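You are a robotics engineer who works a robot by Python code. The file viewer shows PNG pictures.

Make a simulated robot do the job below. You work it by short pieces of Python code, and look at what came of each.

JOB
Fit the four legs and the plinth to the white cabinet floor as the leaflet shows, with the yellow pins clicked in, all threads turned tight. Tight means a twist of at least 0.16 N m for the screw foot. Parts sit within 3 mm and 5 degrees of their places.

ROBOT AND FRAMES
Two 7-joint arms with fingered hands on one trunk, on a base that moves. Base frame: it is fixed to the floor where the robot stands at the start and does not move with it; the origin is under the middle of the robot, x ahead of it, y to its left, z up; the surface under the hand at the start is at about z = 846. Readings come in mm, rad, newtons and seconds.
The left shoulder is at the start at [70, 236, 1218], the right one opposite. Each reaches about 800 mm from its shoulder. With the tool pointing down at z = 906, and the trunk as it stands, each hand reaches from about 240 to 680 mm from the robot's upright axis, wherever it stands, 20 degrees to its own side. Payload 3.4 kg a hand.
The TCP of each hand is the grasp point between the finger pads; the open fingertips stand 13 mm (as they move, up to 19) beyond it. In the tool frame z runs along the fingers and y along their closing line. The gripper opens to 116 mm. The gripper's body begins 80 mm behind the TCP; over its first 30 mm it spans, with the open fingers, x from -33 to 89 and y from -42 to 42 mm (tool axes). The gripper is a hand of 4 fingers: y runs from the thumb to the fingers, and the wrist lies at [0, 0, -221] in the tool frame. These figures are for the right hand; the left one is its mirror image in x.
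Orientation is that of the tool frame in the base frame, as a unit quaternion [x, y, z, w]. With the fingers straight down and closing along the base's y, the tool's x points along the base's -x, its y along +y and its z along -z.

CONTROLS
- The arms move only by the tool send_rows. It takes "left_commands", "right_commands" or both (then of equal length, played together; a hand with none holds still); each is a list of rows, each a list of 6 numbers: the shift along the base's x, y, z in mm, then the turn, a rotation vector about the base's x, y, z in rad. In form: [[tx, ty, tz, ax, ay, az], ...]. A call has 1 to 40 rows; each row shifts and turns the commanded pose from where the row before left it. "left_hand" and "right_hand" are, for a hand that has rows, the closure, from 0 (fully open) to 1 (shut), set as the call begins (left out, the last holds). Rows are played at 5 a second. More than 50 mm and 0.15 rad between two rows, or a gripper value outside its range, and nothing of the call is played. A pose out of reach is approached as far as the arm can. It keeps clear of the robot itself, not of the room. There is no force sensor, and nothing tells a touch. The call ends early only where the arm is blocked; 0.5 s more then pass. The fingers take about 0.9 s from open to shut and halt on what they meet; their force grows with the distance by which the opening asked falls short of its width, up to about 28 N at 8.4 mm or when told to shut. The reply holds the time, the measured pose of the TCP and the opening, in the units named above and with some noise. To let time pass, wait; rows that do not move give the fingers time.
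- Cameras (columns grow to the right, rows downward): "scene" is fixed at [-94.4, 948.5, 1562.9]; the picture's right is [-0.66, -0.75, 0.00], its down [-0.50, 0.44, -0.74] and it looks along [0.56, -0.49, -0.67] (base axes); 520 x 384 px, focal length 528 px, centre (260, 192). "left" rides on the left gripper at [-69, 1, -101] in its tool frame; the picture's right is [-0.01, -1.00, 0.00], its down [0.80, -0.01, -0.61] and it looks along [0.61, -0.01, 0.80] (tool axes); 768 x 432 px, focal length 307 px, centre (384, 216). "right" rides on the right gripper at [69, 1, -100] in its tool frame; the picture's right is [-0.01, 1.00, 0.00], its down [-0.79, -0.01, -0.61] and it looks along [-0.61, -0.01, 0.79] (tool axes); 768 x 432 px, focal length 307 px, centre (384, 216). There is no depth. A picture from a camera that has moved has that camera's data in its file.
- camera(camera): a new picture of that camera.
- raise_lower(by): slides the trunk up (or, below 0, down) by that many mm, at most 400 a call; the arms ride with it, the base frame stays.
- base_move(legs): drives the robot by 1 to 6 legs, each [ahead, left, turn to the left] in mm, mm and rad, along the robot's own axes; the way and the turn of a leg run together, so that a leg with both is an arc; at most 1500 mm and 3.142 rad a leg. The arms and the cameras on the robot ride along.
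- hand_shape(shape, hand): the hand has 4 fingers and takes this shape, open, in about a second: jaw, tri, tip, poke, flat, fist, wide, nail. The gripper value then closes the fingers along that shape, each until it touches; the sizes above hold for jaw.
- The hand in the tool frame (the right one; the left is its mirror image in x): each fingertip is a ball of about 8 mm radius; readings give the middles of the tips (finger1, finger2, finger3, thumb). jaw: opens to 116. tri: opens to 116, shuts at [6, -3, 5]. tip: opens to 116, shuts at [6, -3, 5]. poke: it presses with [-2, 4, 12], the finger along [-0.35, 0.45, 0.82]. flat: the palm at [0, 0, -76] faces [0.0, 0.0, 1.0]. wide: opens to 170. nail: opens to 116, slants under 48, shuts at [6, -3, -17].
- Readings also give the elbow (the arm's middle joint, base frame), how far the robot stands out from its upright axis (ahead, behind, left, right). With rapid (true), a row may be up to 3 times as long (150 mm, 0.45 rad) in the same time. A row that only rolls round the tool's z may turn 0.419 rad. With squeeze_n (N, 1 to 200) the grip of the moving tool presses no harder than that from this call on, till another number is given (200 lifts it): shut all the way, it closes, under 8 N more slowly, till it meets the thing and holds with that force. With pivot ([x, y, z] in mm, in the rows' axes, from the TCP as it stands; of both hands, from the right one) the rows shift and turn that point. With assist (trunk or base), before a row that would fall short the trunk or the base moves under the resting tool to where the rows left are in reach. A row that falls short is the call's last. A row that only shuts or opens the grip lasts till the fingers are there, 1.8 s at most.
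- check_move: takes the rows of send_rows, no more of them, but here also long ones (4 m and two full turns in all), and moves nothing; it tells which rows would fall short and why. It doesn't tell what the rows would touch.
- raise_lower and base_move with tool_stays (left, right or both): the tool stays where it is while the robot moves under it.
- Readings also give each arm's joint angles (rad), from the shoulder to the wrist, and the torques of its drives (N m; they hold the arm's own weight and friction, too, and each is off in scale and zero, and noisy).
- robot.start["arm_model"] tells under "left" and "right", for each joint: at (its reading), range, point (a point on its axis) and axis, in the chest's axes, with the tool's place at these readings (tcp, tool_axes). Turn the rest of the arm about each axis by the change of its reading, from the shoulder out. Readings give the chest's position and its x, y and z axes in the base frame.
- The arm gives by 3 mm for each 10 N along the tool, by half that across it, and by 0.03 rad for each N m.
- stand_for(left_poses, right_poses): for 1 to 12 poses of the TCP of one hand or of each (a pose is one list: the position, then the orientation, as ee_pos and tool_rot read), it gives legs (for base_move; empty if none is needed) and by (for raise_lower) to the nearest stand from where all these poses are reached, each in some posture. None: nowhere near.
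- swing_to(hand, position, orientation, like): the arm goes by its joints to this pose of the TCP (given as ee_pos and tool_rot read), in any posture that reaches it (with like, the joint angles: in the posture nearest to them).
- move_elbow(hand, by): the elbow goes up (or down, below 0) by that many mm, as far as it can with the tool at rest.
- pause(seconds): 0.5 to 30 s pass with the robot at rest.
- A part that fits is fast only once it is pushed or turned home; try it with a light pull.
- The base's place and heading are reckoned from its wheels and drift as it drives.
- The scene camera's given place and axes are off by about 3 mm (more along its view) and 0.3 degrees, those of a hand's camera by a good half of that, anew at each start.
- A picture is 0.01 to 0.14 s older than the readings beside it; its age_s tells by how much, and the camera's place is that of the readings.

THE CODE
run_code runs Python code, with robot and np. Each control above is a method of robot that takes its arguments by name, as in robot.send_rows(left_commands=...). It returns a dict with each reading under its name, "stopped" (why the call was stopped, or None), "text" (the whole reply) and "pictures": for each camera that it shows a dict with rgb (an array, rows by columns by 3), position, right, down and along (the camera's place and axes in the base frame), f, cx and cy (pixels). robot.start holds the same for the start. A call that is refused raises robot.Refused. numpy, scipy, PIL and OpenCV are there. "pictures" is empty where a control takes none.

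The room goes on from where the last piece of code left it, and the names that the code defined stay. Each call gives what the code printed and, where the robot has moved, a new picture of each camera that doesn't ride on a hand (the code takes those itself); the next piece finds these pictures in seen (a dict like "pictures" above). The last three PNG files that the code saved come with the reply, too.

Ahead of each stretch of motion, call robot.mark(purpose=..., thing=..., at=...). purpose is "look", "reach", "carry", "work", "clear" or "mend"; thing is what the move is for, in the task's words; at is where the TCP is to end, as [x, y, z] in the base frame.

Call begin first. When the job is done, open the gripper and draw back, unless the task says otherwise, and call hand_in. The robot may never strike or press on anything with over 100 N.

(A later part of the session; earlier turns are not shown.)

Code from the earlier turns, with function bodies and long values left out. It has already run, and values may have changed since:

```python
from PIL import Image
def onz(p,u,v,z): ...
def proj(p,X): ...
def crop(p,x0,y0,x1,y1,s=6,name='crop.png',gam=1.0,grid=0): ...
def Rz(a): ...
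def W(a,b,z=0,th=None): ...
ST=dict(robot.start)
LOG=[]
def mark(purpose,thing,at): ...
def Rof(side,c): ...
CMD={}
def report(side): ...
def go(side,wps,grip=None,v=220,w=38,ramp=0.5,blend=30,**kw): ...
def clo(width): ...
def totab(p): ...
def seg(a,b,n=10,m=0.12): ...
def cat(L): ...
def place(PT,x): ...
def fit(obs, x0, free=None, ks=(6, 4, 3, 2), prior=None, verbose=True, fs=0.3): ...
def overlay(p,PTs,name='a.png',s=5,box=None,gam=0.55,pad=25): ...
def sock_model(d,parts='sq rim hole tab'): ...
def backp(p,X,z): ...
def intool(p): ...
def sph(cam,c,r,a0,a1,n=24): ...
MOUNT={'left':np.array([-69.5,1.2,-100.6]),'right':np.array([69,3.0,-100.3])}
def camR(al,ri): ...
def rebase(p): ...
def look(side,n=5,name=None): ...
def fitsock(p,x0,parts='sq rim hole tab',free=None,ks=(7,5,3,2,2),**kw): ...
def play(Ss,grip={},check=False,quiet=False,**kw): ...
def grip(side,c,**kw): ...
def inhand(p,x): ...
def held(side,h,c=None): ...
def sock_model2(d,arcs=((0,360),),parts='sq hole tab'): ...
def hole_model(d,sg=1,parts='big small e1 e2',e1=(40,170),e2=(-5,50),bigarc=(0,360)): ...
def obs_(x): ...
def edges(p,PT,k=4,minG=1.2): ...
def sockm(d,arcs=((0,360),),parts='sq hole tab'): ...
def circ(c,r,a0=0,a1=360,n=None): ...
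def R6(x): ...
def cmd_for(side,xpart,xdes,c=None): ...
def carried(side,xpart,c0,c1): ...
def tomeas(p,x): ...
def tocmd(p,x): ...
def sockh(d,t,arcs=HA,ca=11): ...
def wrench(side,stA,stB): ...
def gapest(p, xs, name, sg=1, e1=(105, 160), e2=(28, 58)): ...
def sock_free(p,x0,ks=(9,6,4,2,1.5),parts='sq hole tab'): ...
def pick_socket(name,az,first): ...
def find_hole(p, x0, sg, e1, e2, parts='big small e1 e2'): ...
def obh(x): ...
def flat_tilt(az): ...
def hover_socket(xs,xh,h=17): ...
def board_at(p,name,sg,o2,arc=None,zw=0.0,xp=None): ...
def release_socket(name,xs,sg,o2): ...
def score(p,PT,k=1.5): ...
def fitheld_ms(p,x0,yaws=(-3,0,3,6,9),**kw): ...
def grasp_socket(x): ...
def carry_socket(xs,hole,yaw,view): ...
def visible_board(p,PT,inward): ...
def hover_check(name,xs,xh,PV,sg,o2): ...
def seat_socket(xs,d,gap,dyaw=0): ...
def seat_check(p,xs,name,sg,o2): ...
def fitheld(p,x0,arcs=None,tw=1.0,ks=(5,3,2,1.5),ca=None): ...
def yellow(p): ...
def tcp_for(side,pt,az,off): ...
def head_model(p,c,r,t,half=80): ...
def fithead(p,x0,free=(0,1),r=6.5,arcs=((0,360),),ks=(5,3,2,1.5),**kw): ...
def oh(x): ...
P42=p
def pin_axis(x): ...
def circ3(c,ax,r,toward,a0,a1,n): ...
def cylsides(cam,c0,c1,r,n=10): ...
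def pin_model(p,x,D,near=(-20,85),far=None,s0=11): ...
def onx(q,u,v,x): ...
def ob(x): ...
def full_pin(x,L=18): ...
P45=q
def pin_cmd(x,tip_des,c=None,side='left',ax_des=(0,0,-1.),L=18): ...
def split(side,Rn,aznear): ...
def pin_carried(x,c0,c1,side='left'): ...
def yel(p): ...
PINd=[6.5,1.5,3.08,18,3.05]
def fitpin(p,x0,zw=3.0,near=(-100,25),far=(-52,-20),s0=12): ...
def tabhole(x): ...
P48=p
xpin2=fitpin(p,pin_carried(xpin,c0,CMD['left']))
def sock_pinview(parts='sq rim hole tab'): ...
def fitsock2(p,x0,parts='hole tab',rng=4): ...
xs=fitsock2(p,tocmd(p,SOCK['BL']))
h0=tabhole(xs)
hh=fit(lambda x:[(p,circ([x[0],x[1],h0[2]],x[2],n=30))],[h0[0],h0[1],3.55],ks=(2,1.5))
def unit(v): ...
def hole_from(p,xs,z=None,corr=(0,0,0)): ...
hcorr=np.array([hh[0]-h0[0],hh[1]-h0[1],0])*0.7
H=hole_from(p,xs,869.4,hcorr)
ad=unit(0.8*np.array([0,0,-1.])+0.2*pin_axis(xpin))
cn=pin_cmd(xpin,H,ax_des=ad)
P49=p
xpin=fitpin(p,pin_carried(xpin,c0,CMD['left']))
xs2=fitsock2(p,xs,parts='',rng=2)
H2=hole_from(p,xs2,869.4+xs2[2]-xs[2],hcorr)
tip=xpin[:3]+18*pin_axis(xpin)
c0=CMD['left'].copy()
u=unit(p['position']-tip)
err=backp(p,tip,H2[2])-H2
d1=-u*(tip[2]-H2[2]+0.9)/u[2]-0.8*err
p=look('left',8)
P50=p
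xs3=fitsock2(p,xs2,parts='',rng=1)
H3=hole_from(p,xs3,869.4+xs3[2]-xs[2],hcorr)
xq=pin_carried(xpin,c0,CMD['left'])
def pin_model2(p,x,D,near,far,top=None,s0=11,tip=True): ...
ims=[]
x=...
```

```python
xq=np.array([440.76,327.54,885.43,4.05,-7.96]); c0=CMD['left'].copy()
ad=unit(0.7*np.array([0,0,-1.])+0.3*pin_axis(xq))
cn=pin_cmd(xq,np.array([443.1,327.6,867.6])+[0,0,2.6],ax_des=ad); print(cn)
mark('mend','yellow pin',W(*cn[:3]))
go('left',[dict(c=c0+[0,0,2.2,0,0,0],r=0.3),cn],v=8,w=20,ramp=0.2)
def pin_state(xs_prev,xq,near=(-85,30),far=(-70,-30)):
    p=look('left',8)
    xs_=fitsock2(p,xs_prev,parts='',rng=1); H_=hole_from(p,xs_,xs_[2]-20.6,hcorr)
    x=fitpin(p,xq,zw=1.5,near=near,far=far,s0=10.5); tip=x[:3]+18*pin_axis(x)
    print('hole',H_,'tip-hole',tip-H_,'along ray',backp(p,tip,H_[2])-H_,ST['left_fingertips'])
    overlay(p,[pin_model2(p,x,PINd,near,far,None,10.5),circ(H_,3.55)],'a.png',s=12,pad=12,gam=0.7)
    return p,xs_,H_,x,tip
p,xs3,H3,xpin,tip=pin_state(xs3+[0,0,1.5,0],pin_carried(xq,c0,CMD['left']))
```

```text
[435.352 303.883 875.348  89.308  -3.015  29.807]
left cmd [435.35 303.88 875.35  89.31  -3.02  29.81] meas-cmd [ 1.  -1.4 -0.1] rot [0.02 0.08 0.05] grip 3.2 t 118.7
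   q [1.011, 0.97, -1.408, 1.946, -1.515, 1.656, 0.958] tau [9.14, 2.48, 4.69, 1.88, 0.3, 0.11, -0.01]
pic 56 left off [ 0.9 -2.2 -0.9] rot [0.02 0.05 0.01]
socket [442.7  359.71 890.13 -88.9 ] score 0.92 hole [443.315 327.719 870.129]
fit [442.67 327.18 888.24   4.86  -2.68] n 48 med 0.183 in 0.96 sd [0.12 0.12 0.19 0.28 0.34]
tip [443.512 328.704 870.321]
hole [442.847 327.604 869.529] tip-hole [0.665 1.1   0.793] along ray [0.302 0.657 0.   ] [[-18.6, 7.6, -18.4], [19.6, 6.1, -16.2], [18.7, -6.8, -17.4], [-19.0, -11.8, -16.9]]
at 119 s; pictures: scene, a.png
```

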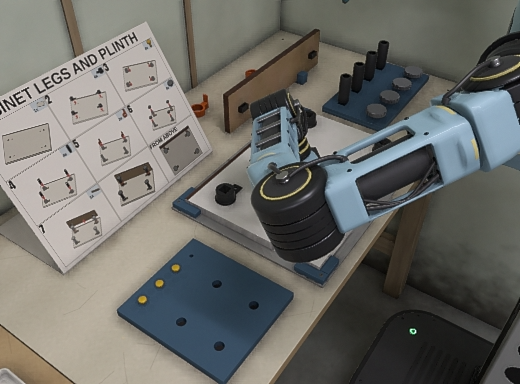

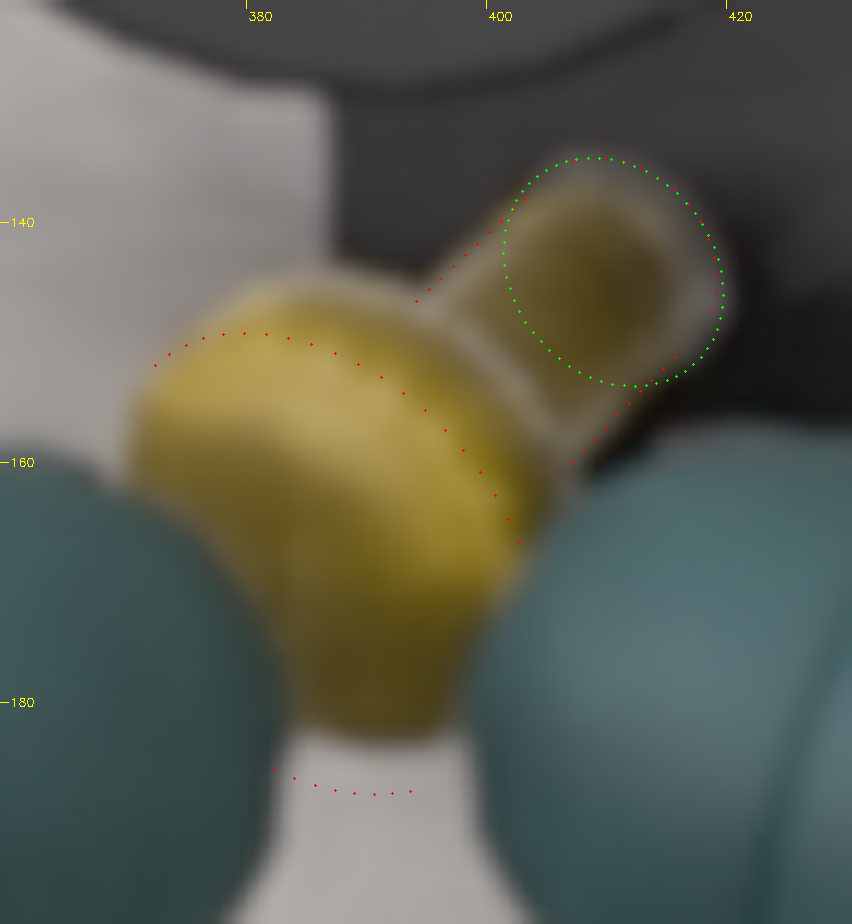

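```python
def fitpin_ms(p,x0,zw=1.5,near=(-90,25),far=(-55,-20),s0=11.5):
    import io,contextlib
    best=None
    for d in ([0,0,0,0,0],[1,1,0,-3,3],[-1,1,0,-3,-3],[1,-1,0,3,3],[-1,-1,0,3,-3],[1.5,1.5,0,-6,6]):
        with contextlib.redirect_stdout(io.StringIO()): x=fitpin(p,np.array(x0)+d,zw,near,far,s0)
        M=pin_model(p,x,[6.2,1.5,2.8,18,2.8],near,far,s0); e,n,ok=edges(yel(p),M,3); r=np.abs(((proj(p,M[0])-e)*n).sum(1))
        s=score(p,pin_model(p,x,PINd,near,far,s0))+((r<1.0)&ok).mean()
        if best is None or s>best[0]: best=(s,x)
    print('pin',np.round(best[1],2),'score',round(best[0],2)); return best[1]
x0=pin_carried(np.array([443.07,329.42,890.39,0.73,-0.78]),P49['cmd'],p['cmd']); print(x0)
xpin=fitpin_ms(p,x0); tip=xpin[:3]+18*pin_axis(xpin)
print('hole',H3,'tip-hole',tip-H3,'along ray',backp(p,tip,H3[2])-H3)
overlay(p,[pin_model2(p,xpin,PINd,(-90,25),(-55,-20),None,11.5),circ(H3,3.55)],'a.png',s=12,pad=12,gam=0.7)
```

```text
[443.087 327.435 886.765  -2.106   4.795]
pin [443.48 328.19 886.78  -3.3    4.08] score 1.66
hole [442.847 327.604 869.529] tip-hole [-0.65  -0.451 -0.669] along ray [-0.34  -0.072  0.   ]
at 119 s; pictures: a.png
```

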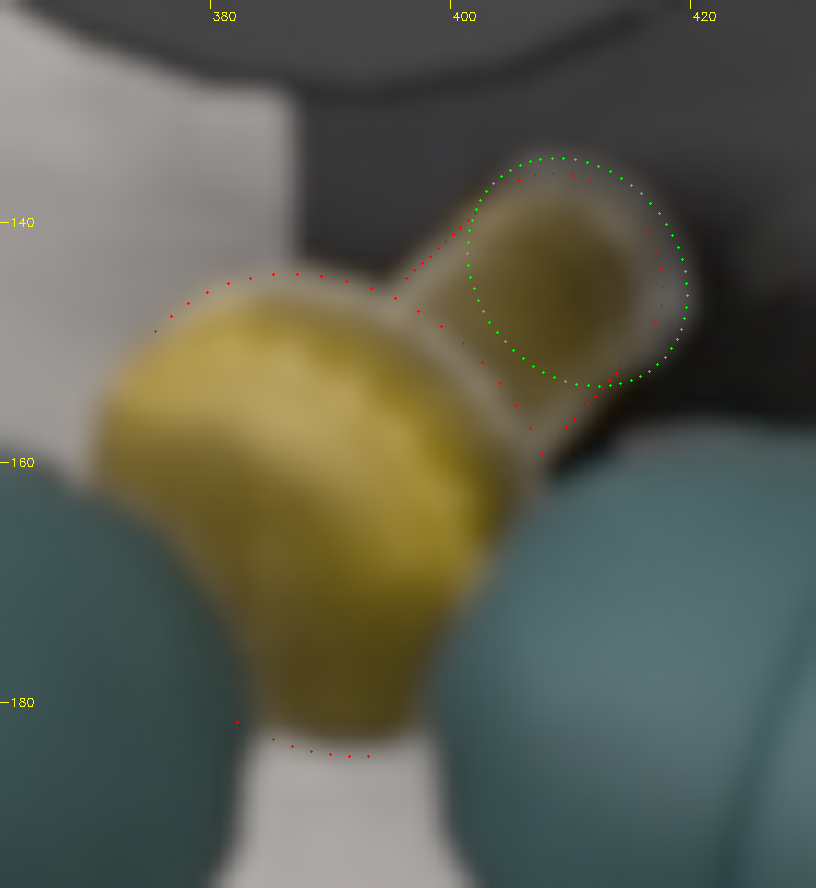

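```python
c0=CMD['left'].copy(); f0=LOG[-1]
ad=unit(0.75*np.array([0,0,-1.])+0.25*pin_axis(xpin))
cn=pin_cmd(xpin,tip+[0.7,0.25,0.2],ax_des=ad); print(cn)
go('left',[dict(c=cn,r=0.2),cn+[0,0,-2.2,0,0,0]],v=5,w=15,ramp=0.2); print(wrench('left',f0,LOG[-1]))
def pin_state(xs_prev,xq):
    p=look('left',8)
    xs_=fitsock2(p,xs_prev,parts='',rng=1); H_=hole_from(p,xs_,xs_[2]-20.6,hcorr)
    x=fitpin_ms(p,xq); tip=x[:3]+18*pin_axis(x)
    print('hole',H_,'tip-hole',tip-H_,'along ray',backp(p,tip,H_[2])-H_,ST['left_fingertips'])
    overlay(p,[pin_model2(p,x,PINd,(-90,25),(-55,-20),None,11.5),circ(H_,3.55)],'a.png',s=12,pad=12,gam=0.7)
    return p,xs_,H_,x,tip
xq=pin_carried(xpin,c0,CMD['left']); print(xq)
p,xs3,H3,xpin,tip=pin_state(xs3,xq)
```

```text
[435.742 303.883 874.163  89.88   -0.729  26.732]
left cmd [435.74 303.88 871.96  89.88  -0.73  26.73] meas-cmd [-1.1 -1.6  0.3] rot [ 0.34 -0.07  0.06] grip 3.1 t 119.8
   q [1.018, 0.97, -1.422, 1.991, -1.581, 1.651, 1.018] tau [9.48, 2.44, 4.54, 1.85, 0.19, 0.07, 0.05]
[ 0.46   0.062 -0.151]
[443.217 327.662 884.855  -0.824   1.02 ]
pic 57 left off [-0.3 -2.4  0.1] rot [ 0.34 -0.02 -0.  ]
socket [442.61 359.29 889.63 -89.12] score 0.9 hole [443.104 327.292 869.626]
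pin [443.29 328.83 884.84  -5.95   3.54] score 1.59
hole [442.672 327.214 869.026] tip-hole [-0.496 -0.25  -2.053] along ray [0.318 0.769 0.   ] [[-18.6, 7.6, -18.4], [19.6, 6.1, -16.2], [18.7, -6.8, -17.4], [-19.0, -11.8, -16.9]]
at 120 s; pictures: scene, a.png
```

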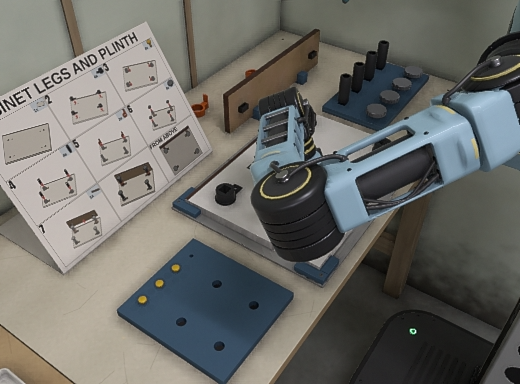

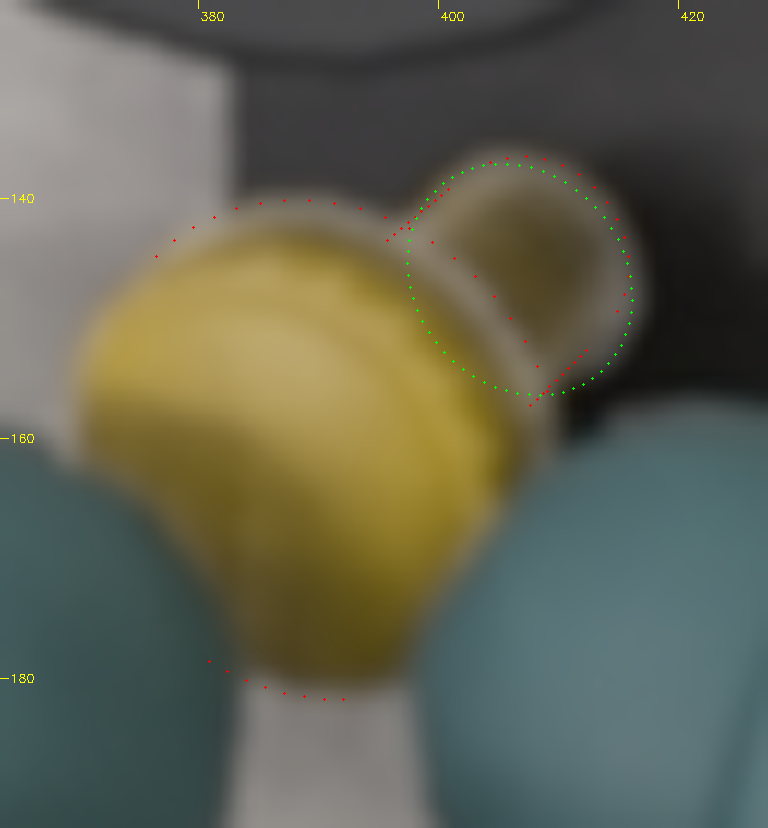

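```python
c0=CMD['left'].copy(); f0=LOG[-1]
go('left',[dict(c=c0+[-0.4,-1.3,-1.2,0,0,0],r=0.5),c0+[-0.5,-1.6,-5.0,0,0,0]],v=7,ramp=0.2); print(wrench('left',f0,LOG[-1]),ST['left_fingertips'])
p=look('left',8); xs3=fitsock2(p,xs3,parts='',rng=1); H3=hole_from(p,xs3,xs3[2]-20.6,hcorr)
overlay(p,[circ(H3,3.55),circ(H3+[0,0,11],6.5)],'a.png',s=12,pad=25,gam=0.7)
```

```text
left cmd [435.24 302.28 866.96  89.88  -0.73  26.73] meas-cmd [-0.7 -1.5  1.1] rot [ 0.5  -0.09  0.02] grip 3.7 t 121.0
   q [1.011, 0.96, -1.428, 1.984, -1.593, 1.644, 1.021] tau [8.19, 2.26, 3.78, 0.27, -0.6, -0.14, -0.02]
[ 1.149  0.724 -6.334] [[-19.2, 9.5, -17.5], [19.6, 6.1, -16.2], [18.7, -6.8, -17.4], [-19.1, -11.2, -18.0]]
pic 58 left off [-0.1 -2.   1.2] rot [ 0.48 -0.1   0.07]
socket [442.75 359.52 888.7  -89.2 ] score 0.92 hole [443.195 327.522 868.699]
at 121 s; pictures: scene, a.png
```

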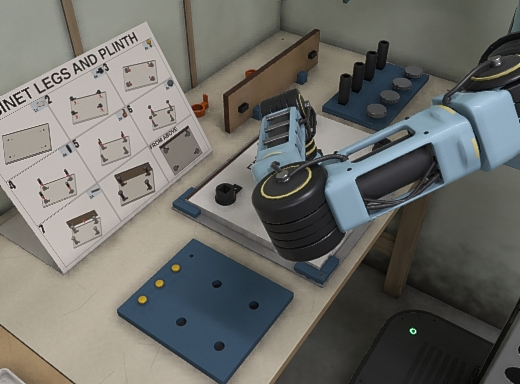

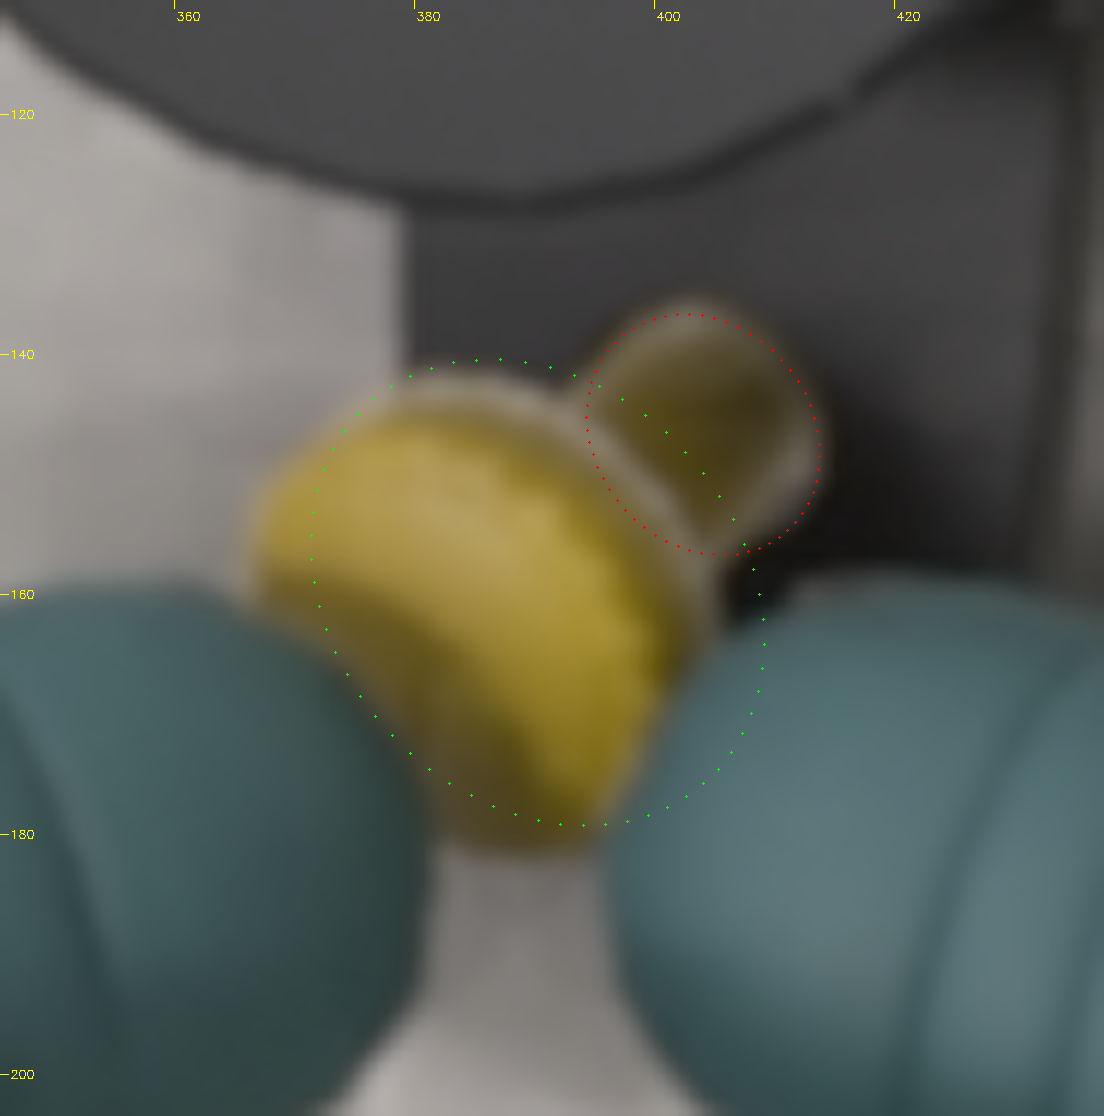

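```python
c0=CMD['left'].copy()
mark('clear','yellow pin',W(*c0[:3]))
go('left',[c0+[0.6,0,1.0,0,0,0]],v=8,ramp=0.2,quiet=True)
grip('left',clo(24),squeeze_n=10); print(ST['left_fingertips'])
p=look('left',8); xs3=fitsock2(p,xs3,parts='',rng=1); H3=hole_from(p,xs3,xs3[2]-20.6,hcorr)
overlay(p,[circ(H3,3.55),circ(H3+[0,0,11],6.5)],'a.png',s=12,pad=25,gam=0.7)
```

```text
left cmd [435.84 302.28 867.96  89.88  -0.73  26.73] meas-cmd [-0.6 -0.1 -1.8] rot [ 0.15 -0.05 -0.06] grip 23.8 t 122.7
   q [1.009, 0.962, -1.429, 1.981, -1.593, 1.639, 1.016] tau [9.59, 2.13, 4.72, 1.64, 0.36, 0.22, 0.01]
[[-19.2, 20.9, -17.7], [19.1, 19.9, -15.9], [19.0, -20.3, -17.1], [-19.0, -20.4, -16.7]]
pic 59 left off [-0.2 -1.1 -2. ] rot [ 0.22 -0.02 -0.06]
socket [443.04 358.77 891.64 -90.48] score 0.92 hole [442.778 326.767 871.642]
at 123 s; pictures: scene, a.png
```

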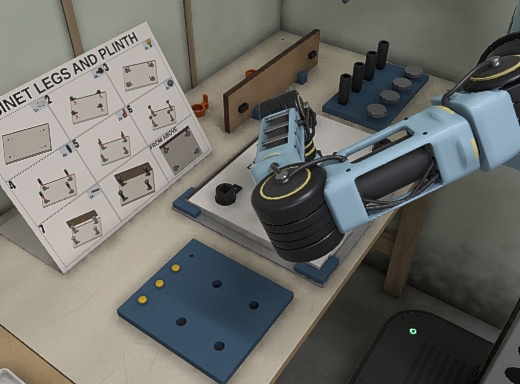

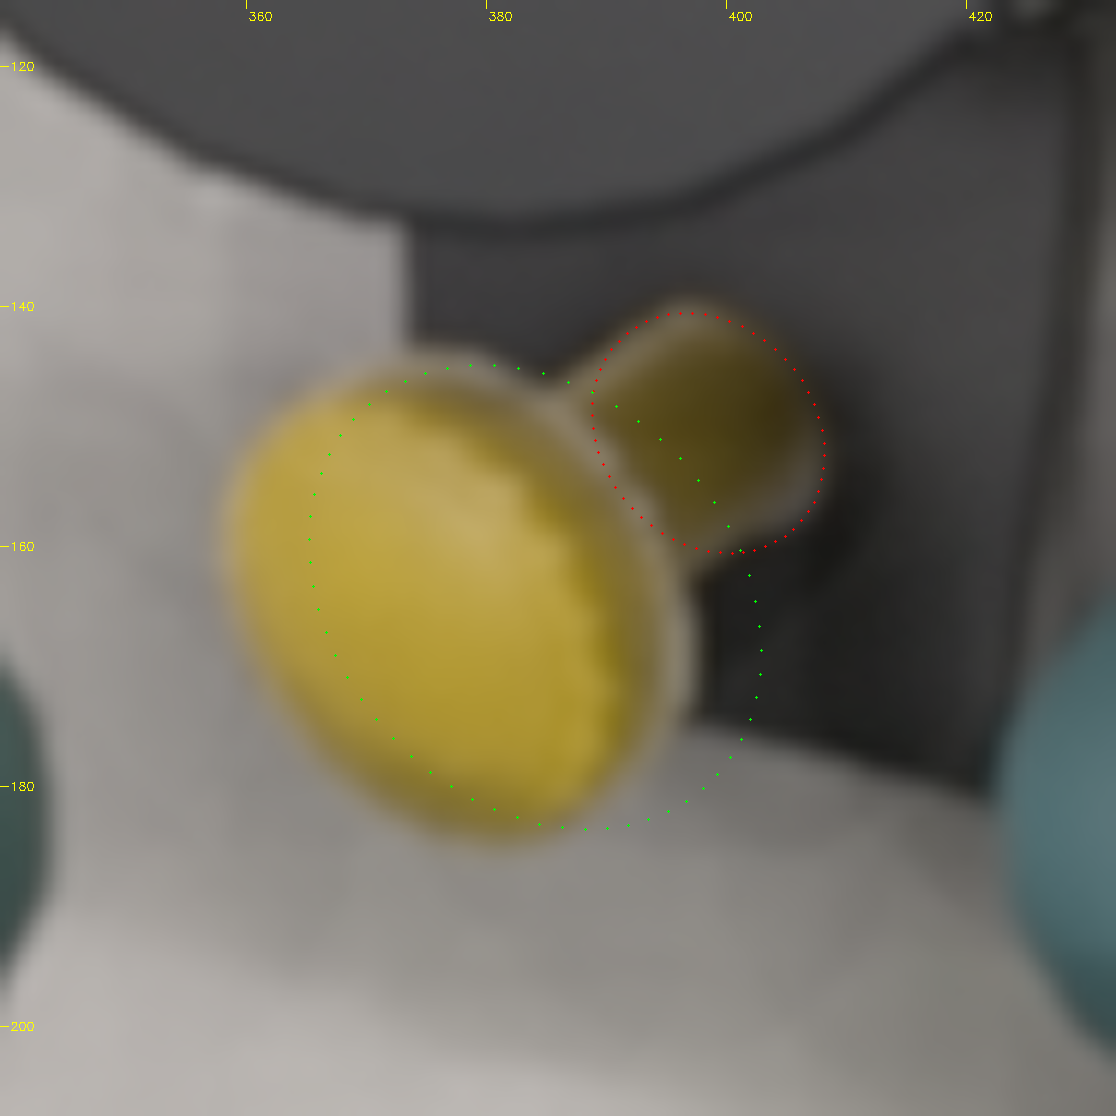

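```python
P59=p
def edge_check(p,xs_,sg,o2,rng=(-25,25)):
    # board's long edge relative to the socket
    z=xs_[2]-24.6
    def f(x): return [(p,place(seg([rng[0],-sg*x[0],0],[rng[1],-sg*x[0],0],40,0),[xs_[0],xs_[1],z,x[1]]))]
    x=fit(f,[o2,xs_[3]],ks=(6,3,1.5),verbose=False); print('edge dist',round(x[0],2),'board yaw',round(x[1],2),'socket-board yaw',round(xs_[3]-x[1],2)); return x,f(x)[0][1]
for q,xx in [(P48,xs),(P49,xs2),(P59,xs3)]:
    xx=fitsock2(q,xx,parts='',rng=1); x,PT=edge_check(q,xx,1,50,(-20,22))
def ob(x):
    ax=pin_axis(x); c=np.array(x[:3]); v=p['position']-c
    return [(p,cat([circ3(c+ax*x[5],ax,x[6],v,-80,80,20),circ3(c+ax*x[7],ax,x[6],-v,-80,80,20)]+cylsides(p['position'],c+ax*10.5,c+ax*13,3.05,8)))]
c=onz(p,375,166,H3[2]+14)
X=fit(ob,np.r_[c,-2,-7,3.5,6.5,0.3],free=[0,1,2,3,4,5],ks=(3,2,1.5),prior=lambda x:np.array([1.0*(x[2]-H3[2]-14)]))
ax=pin_axis(X); print('head',X[:3]-H3,'at mouth',X[:3]+ax*(H3[2]-X[2])/ax[2]-H3,'tip',X[:3]+18*ax-H3)
overlay(p,[ob(X)[0][1],circ(H3,3.55),PT,place(sock_pinview(''),xs3)],'a.png',s=6,pad=10,gam=0.7)
```

```text
socket [442.06 360.05 890.2  -89.28] score 0.87 hole [442.459 328.056 870.198]
edge dist 49.2 board yaw -90.01 socket-board yaw 0.73
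socket [442.2  360.51 889.82 -89.5 ] score 0.86 hole [442.481 328.512 869.82 ]
edge dist 49.26 board yaw -90.11 socket-board yaw 0.61
socket [443.05 358.77 891.64 -90.51] score 0.9 hole [442.763 326.769 871.644]
edge dist 49.42 board yaw -90.22 socket-board yaw -0.29
fit [440.97 327.28 884.96  -0.88  -5.32   1.77   6.5    0.3 ] n 56 med 0.104 in 0.95 sd [0.16 0.16 0.16 0.81 0.86 0.25]
head [-1.354  0.601 13.917] at mouth [-0.058  0.386  0.   ] tip [ 0.315  0.325 -4.003]
at 123 s; pictures: a.png
```

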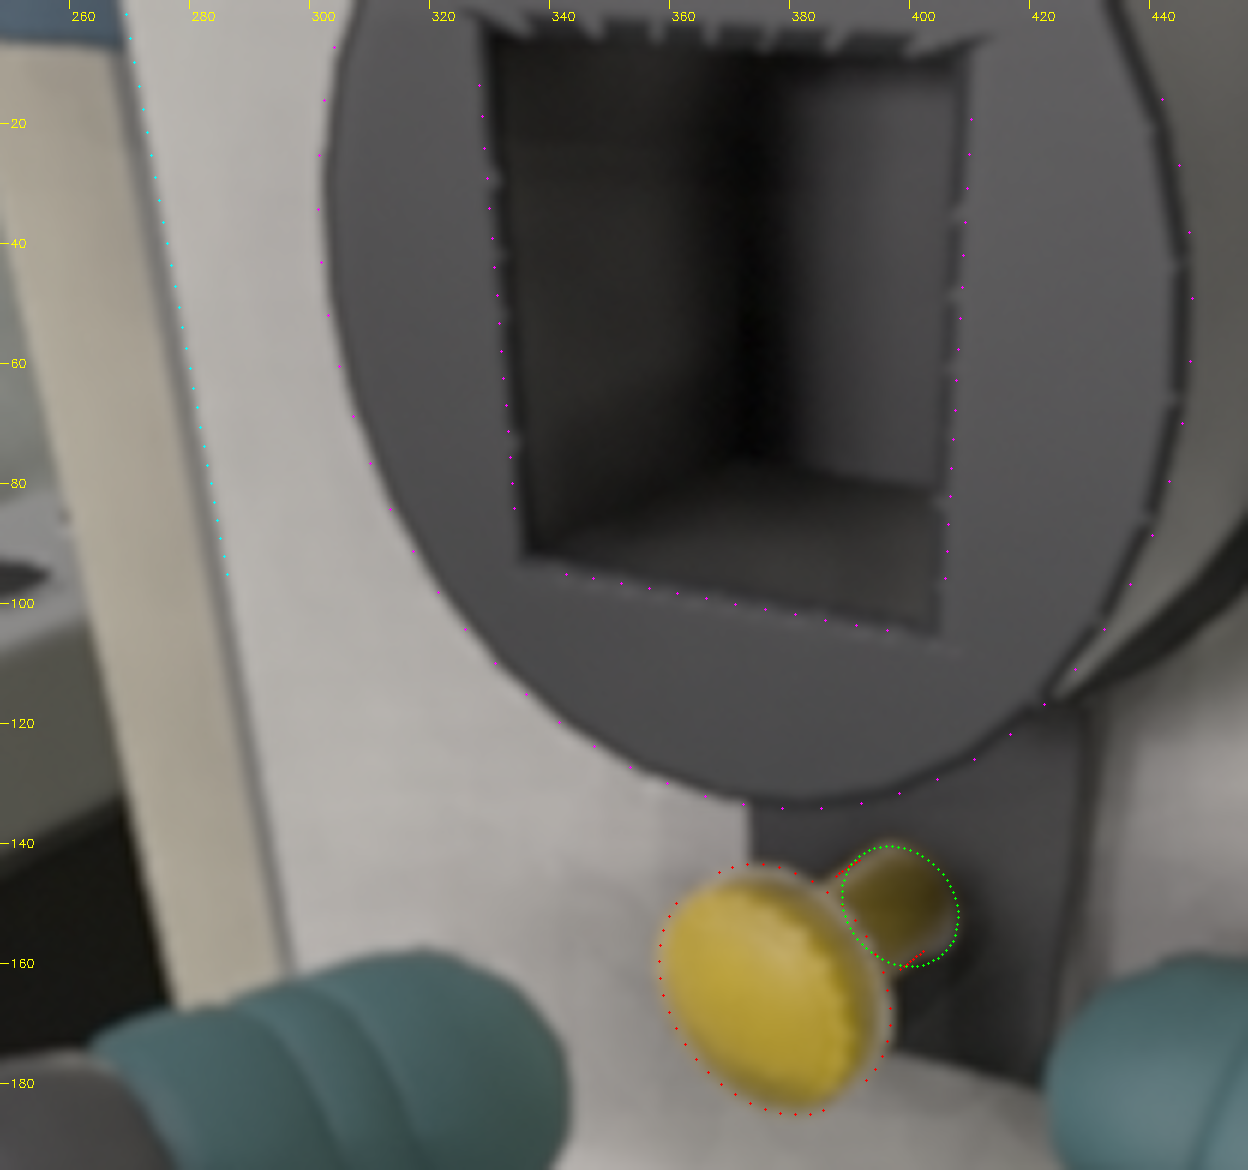

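```python
NAIL=np.array([-18.9,0,-7.4])   # nail edges of the near pair, tool frame
HEADrel=X[:3]-H3
c0=CMD['left'].copy(); Hc=np.array([442.6,327.3,870.0])
t=tcp_for('left',Hc+[-0.6,0.3,14+5],90,NAIL)
mark('reach','yellow pin',W(*t))
go('left',[dict(c=c0+[0,0,9,0,0,-6],r=5),np.r_[t,90,0,0]],v=40,w=40,ramp=0.3)
p=look('left',8); P60=p; xs3=fitsock2(p,np.r_[443,359,890.3,-90.4],parts='',rng=3); H3=hole_from(p,xs3,xs3[2]-20.6,hcorr)
def fit_standing(p,H_,h=14,rel=(0,0),zw=1.0):
    def ob(x):
        c=np.array(x[:3]); v=p['position']-c; ax=unit(H_+[0,0,-2]-c)
        return [(p,cat([circ3(c+ax*1.8,ax,6.5,v,-80,80,20),circ3(c+ax*0.3,ax,6.5,-v,-80,80,20)]))]
    x0=H_+[rel[0],rel[1],h]; q=yel(p)
    x=fit(lambda x:[(q,ob(x)[0][1])],x0,free=[0,1],ks=(7,4),verbose=False)
    x=fit(ob,x,ks=(2,1.5),prior=lambda x:np.array([zw*(x[2]-x0[2])])); print('head rel. hole',x-H_); return x,ob(x)[0][1]
hd,PT=fit_standing(p,H3,14,HEADrel[:2])
overlay(p,[PT,circ(H3,3.55),place(sock_pinview(''),xs3)],'a.png',s=6,pad=30,gam=0.7)
```

```text
left cmd [442.  308.7 881.6  90.    0.    0. ] meas-cmd [-1.2 -1.2 -0.6] rot [-0.14  0.18  0.22] grip 23.7 t 124.4
   q [0.981, 1.187, -1.435, 2.393, -2.021, 1.452, 1.225] tau [6.69, 2.98, 4.16, 2.19, -0.04, -0.05, 0.05]
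pic 60 left off [-0.  -1.7 -1. ] rot [-0.14  0.25  0.24]
socket [441.63 359.12 890.95 -90.43] score 0.81 hole [441.393 327.12  870.95 ]
fit [439.31 327.35 884.06] n 40 med 0.15 in 0.95 sd [0.04 0.09 0.15]
head rel. hole [-1.892  0.284 13.711]
at 124 s; pictures: scene, a.png
```

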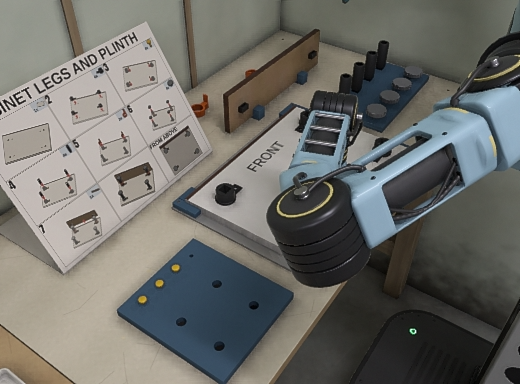

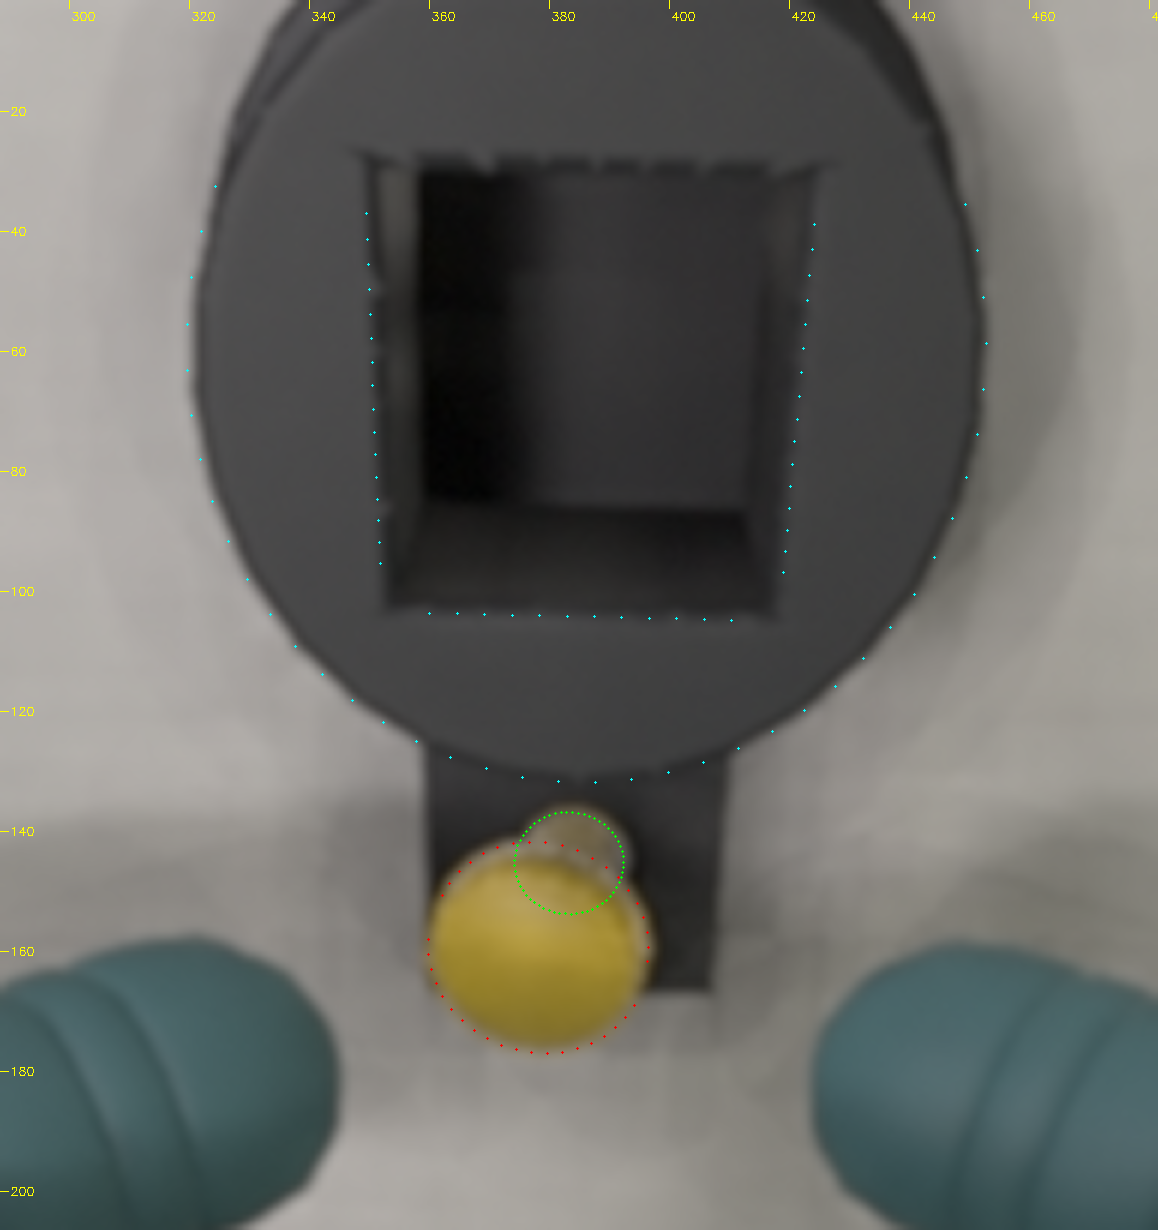

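```python
mark('mend','yellow pin',W(443,308.5,866))
go('left',[dict(c=[441.9,308.5,872],r=3),[442.9,308.5,866.5]],v=30,ramp=0.25,quiet=True)
grip('left',clo(14.5)); print(ST['left_fingertips'])
p=look('left',8); P61=p; xs3=fitsock2(p,xs3,parts='',rng=2); H3=hole_from(p,xs3,xs3[2]-20.6,hcorr)
overlay(p,[circ(H3,3.55),circ(H3+[0,0,13.7],6.5),circ(H3+[0,0,3],6.5)],'a.png',s=10,pad=30,gam=0.7)
```

```text
left cmd [442.9 308.5 866.5  90.    0.    0. ] meas-cmd [ 1.  -1.7 -0.6] rot [-0.14  0.18  0.22] grip 13.1 t 126.7
   q [0.955, 1.169, -1.454, 2.36, -2.061, 1.424, 1.22] tau [7.23, 2.47, 3.77, 2.06, 0.0, 0.01, 0.03]
[[-18.4, 14.0, -17.7], [19.4, 12.8, -18.1], [19.0, -12.8, -18.1], [-18.4, -13.0, -17.9]]
pic 61 left off [ 1.9 -2.6 -1. ] rot [-0.08  0.23  0.22]
socket [440.97 359.37 890.62 -89.34] score 0.77 hole [441.335 327.369 870.618]
at 127 s; pictures: scene, a.png
```

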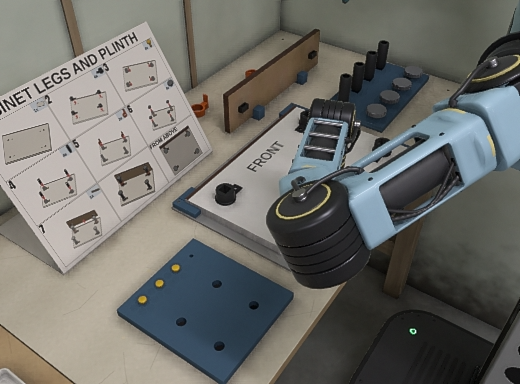

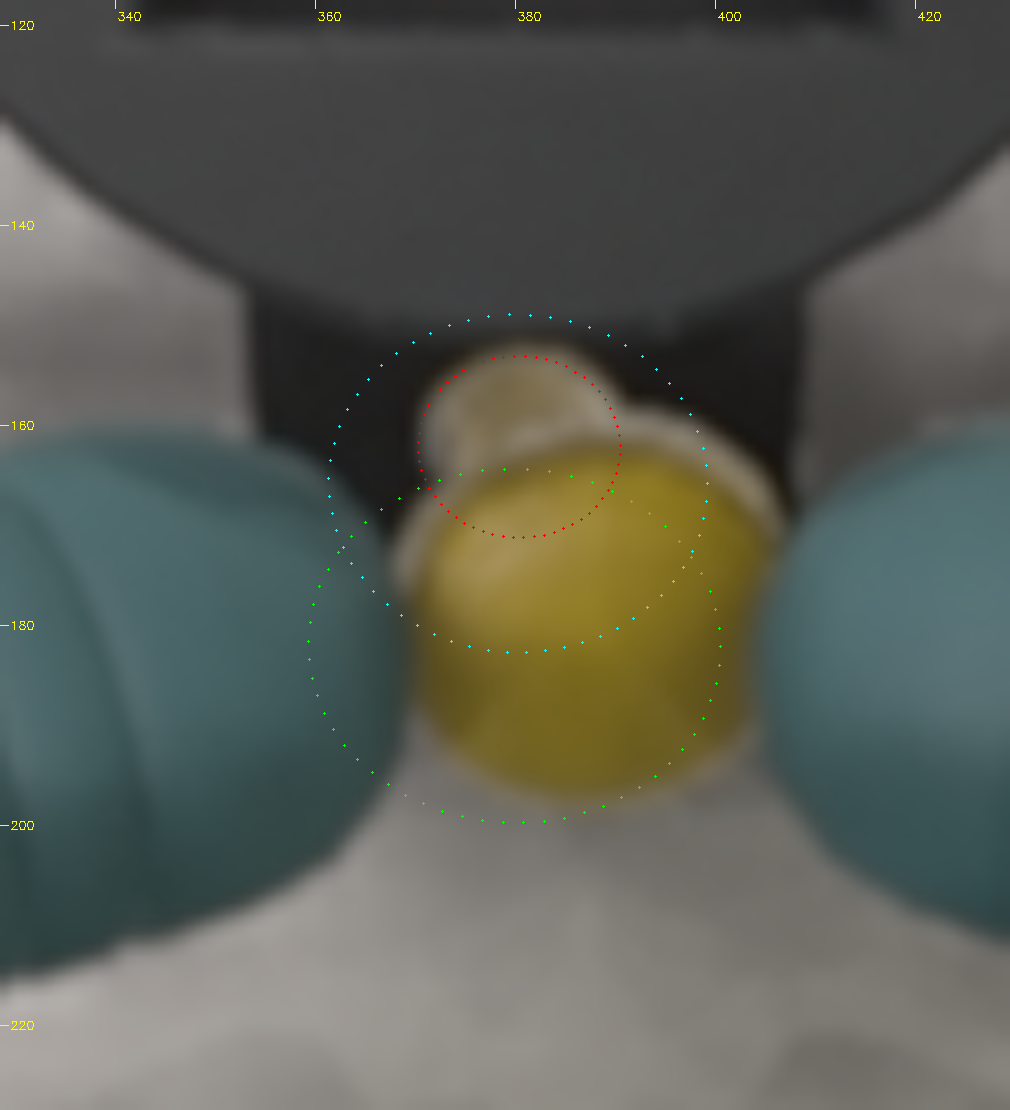

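```python
hd=onz(p,387,180,883.7); bh=xs3[:3]+Rz(np.radians(-90.2))@[32,0,-24.6]; print(hd,bh)
c0=CMD['left'].copy(); f0=LOG[-1]
mark('work','yellow pin',W(*(c0[:3]-[2,0,4])))
d=bh-hd
go('left',[dict(c=c0+[d[0],d[1],0.3,0,0,0],r=0.3),c0+[d[0],d[1],-3.5,0,0,0]],v=6,ramp=0.2); print(wrench('left',f0,LOG[-1]),ST['left_fingertips'])
p=look('left',8); P62=p; xs3=fitsock2(p,xs3,parts='',rng=2); H3=hole_from(p,xs3,xs3[2]-20.6,hcorr)
overlay(p,[circ(H3,3.55),circ(H3+[0,0,13.7],6.5),circ(H3+[0,0,10],6.5)],'a.png',s=10,pad=30,gam=0.7)
```

```text
[443.341 328.333 883.7  ] [440.853 327.368 866.018]
left cmd [440.41 307.53 863.    90.     0.     0.  ] meas-cmd [-1.9 -0.4 -0.7] rot [-0.14  0.18  0.22] grip 14.3 t 128.5
   q [0.944, 1.173, -1.461, 2.367, -2.075, 1.417, 1.227] tau [6.5, 3.15, 3.84, 1.94, -0.01, -0.01, -0.01]
[-0.04   0.279 -1.237] [[-19.1, 15.3, -17.2], [19.0, 15.5, -17.3], [19.0, -15.1, -17.7], [-19.8, -14.6, -18.2]]
pic 62 left off [-1.1 -1.1 -0.6] rot [-0.13  0.2   0.18]
socket [442.48 358.64 890.2  -89.55] score 0.75 hole [442.735 326.641 870.198]
at 128 s; pictures: scene, a.png
```

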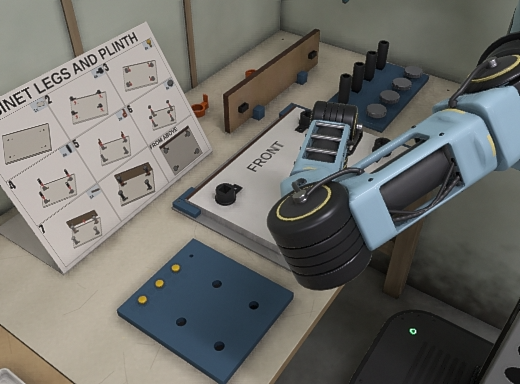

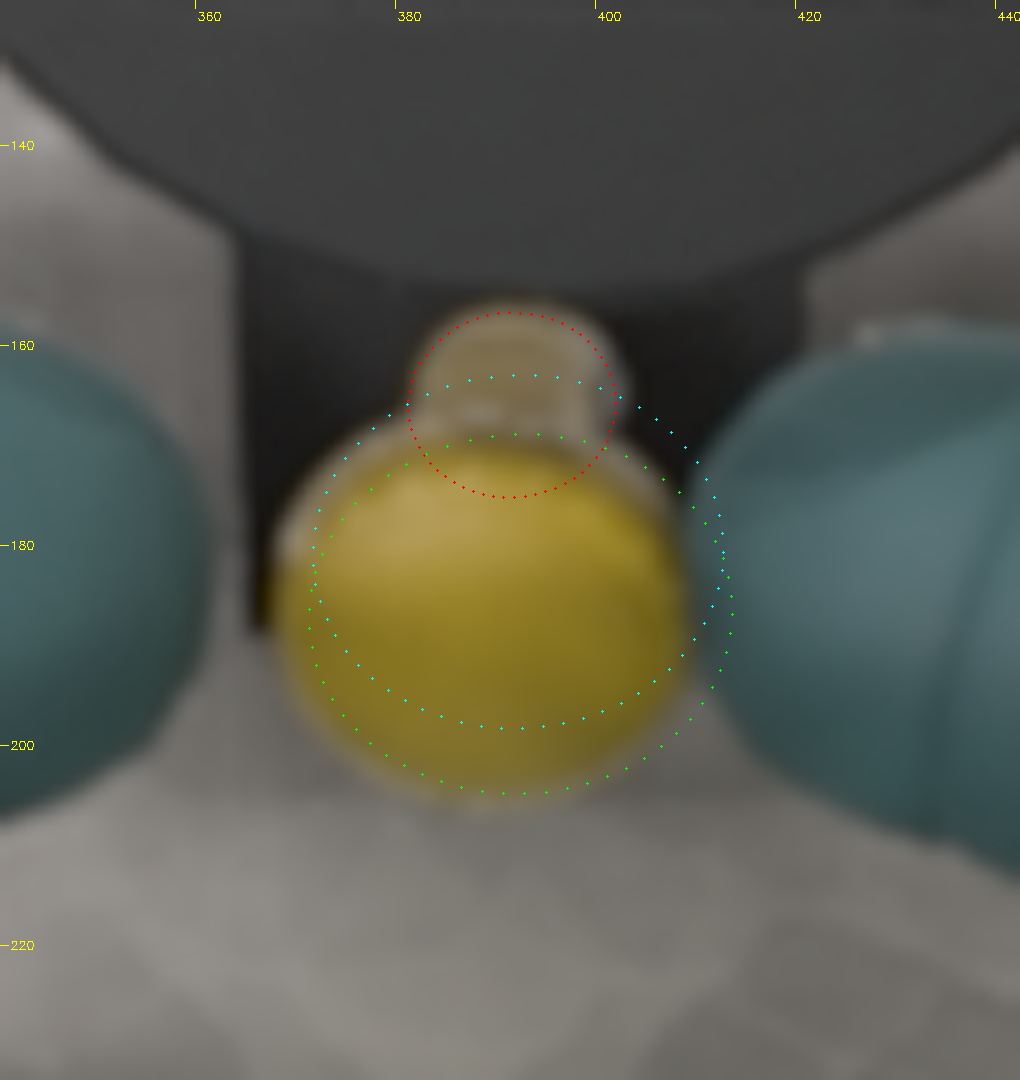

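```python
hd=onz(p,388.3,188,H3[2]+13.4); print(hd,H3)
t=tcp_for('left',[0.5*(hd[0]+H3[0]),0.5*(hd[1]+H3[1]),hd[2]],90,NAIL); print(t)
mark('work','yellow pin',W(*(t-[0,0,10])))
go('left',[[t[0]-0.4,t[1],t[2]+4]],v=40,ramp=0.25,quiet=True)
grip('left',1.0,squeeze_n=12); print(ST['left_fingertips'])
p=look('left',5); xs3=fitsock2(p,xs3,parts='',rng=2); H3=hole_from(p,xs3,xs3[2]-20.6,hcorr)
overlay(p,[circ(H3,3.55),circ(H3+[0,0,13.7],6.5)],'a.png',s=10,pad=30,gam=0.7); f0=LOG[-1]
```

```text
[441.265 326.214 882.998] [442.563 326.542 869.598]
[441.914 307.478 875.598]
left cmd [441.51 307.48 879.6   90.     0.     0.  ] meas-cmd [ 0.4  0.1 -2.1] rot [-0.14  0.18  0.22] grip 0.0 t 130.9
   q [0.969, 1.185, -1.431, 2.391, -2.03, 1.449, 1.225] tau [7.13, 2.55, 4.06, 2.0, 0.03, -0.01, 0.01]
[[-19.3, 7.0, -17.4], [19.3, 5.4, -18.1], [19.4, -5.4, -18.0], [-19.2, -5.4, -17.6]]
pic 63 left off [ 0.9 -1.1 -1.9] rot [-0.11  0.26  0.2 ]
socket [442.12 358.17 891.31 -89.75] score 0.82 hole [442.258 326.166 871.311]
at 131 s; pictures: scene, a.png
```

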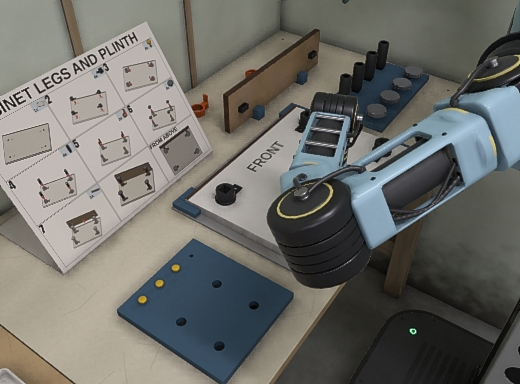

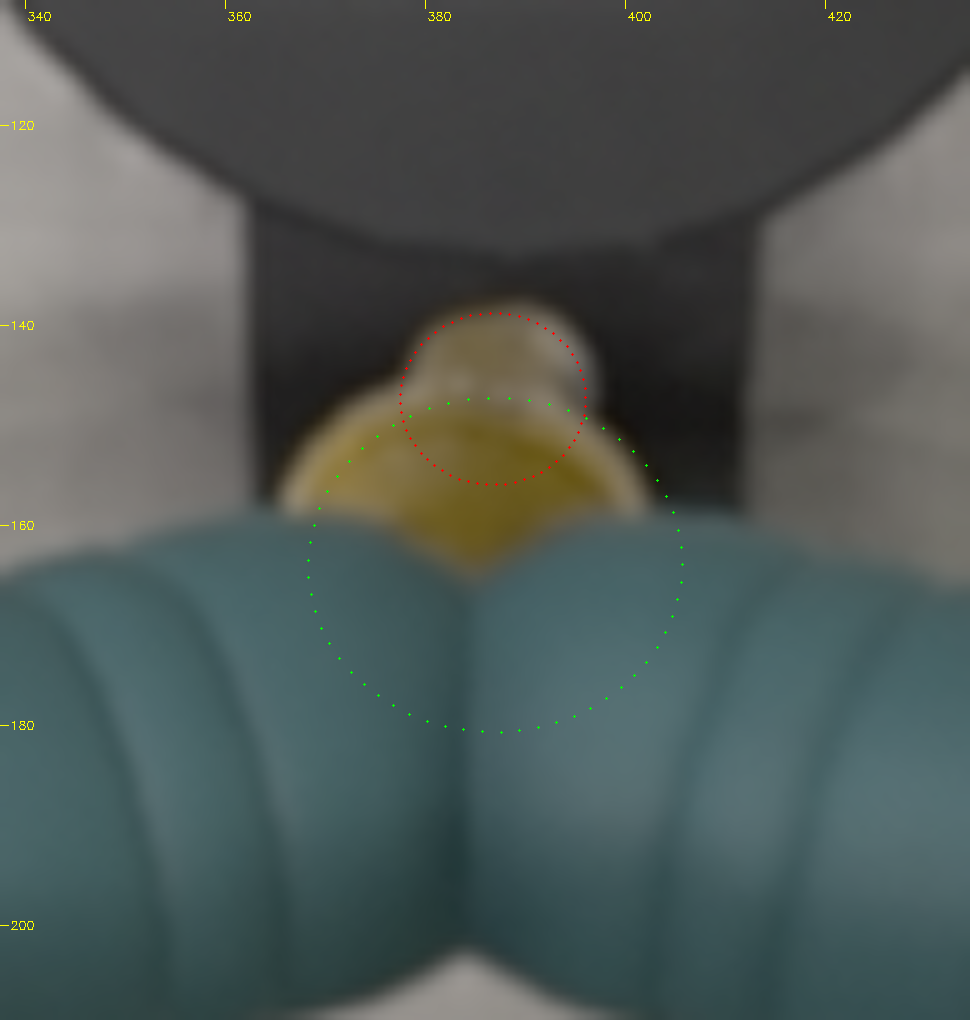

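```python
def press_look(xs_prev,f0,hs=(13.7,3)):
    print('F',wrench('left',f0,LOG[-1]),ST['left_fingertips'])
    p=look('left',6); x=fitsock2(p,xs_prev,parts='',rng=2); H_=hole_from(p,x,x[2]-20.6,hcorr)
    tips=p['cmd'][:3]+(p['Rt']@p['tips'][[0,3]].T).T
    print('nail height over tab',tips[:,2]-9.6-H_[2],'centre',tips.mean(0)[:2]-H_[:2])
    overlay(p,[circ(H_,3.55)]+[circ(H_+[0,0,h],6.5) for h in hs],'a.png',s=9,pad=25,gam=0.7)
    return p,x,H_
go('left',[CMD['left']+[0.3,-0.2,-7,0,0,0]],v=8,ramp=0.2)
p,xs3,H3=press_look(xs3-[0,0,2,0],f0)
```

```text
left cmd [441.81 307.28 872.6   90.     0.     0.  ] meas-cmd [-0.9 -0.8  1.5] rot [-0.05  0.25  0.22] grip 0.0 t 132.4
   q [0.96, 1.175, -1.438, 2.377, -2.044, 1.442, 1.225] tau [6.42, 1.93, 3.6, 1.5, 0.1, -0.17, -0.02]
F [ 0.174 -0.925 -3.264] [[-19.0, 4.7, -17.8], [19.3, 5.4, -18.1], [19.4, -5.4, -18.0], [-19.4, -5.1, -18.4]]
pic 64 left off [ 0.1 -1.3  0.8] rot [-0.06  0.25  0.22]
socket [441.48 358.56 889.22 -89.84] score 0.88 hole [441.566 326.557 869.221]
nail height over tab [12.178 12.734] centre [0.643 0.005]
at 132 s; pictures: scene, a.png
```

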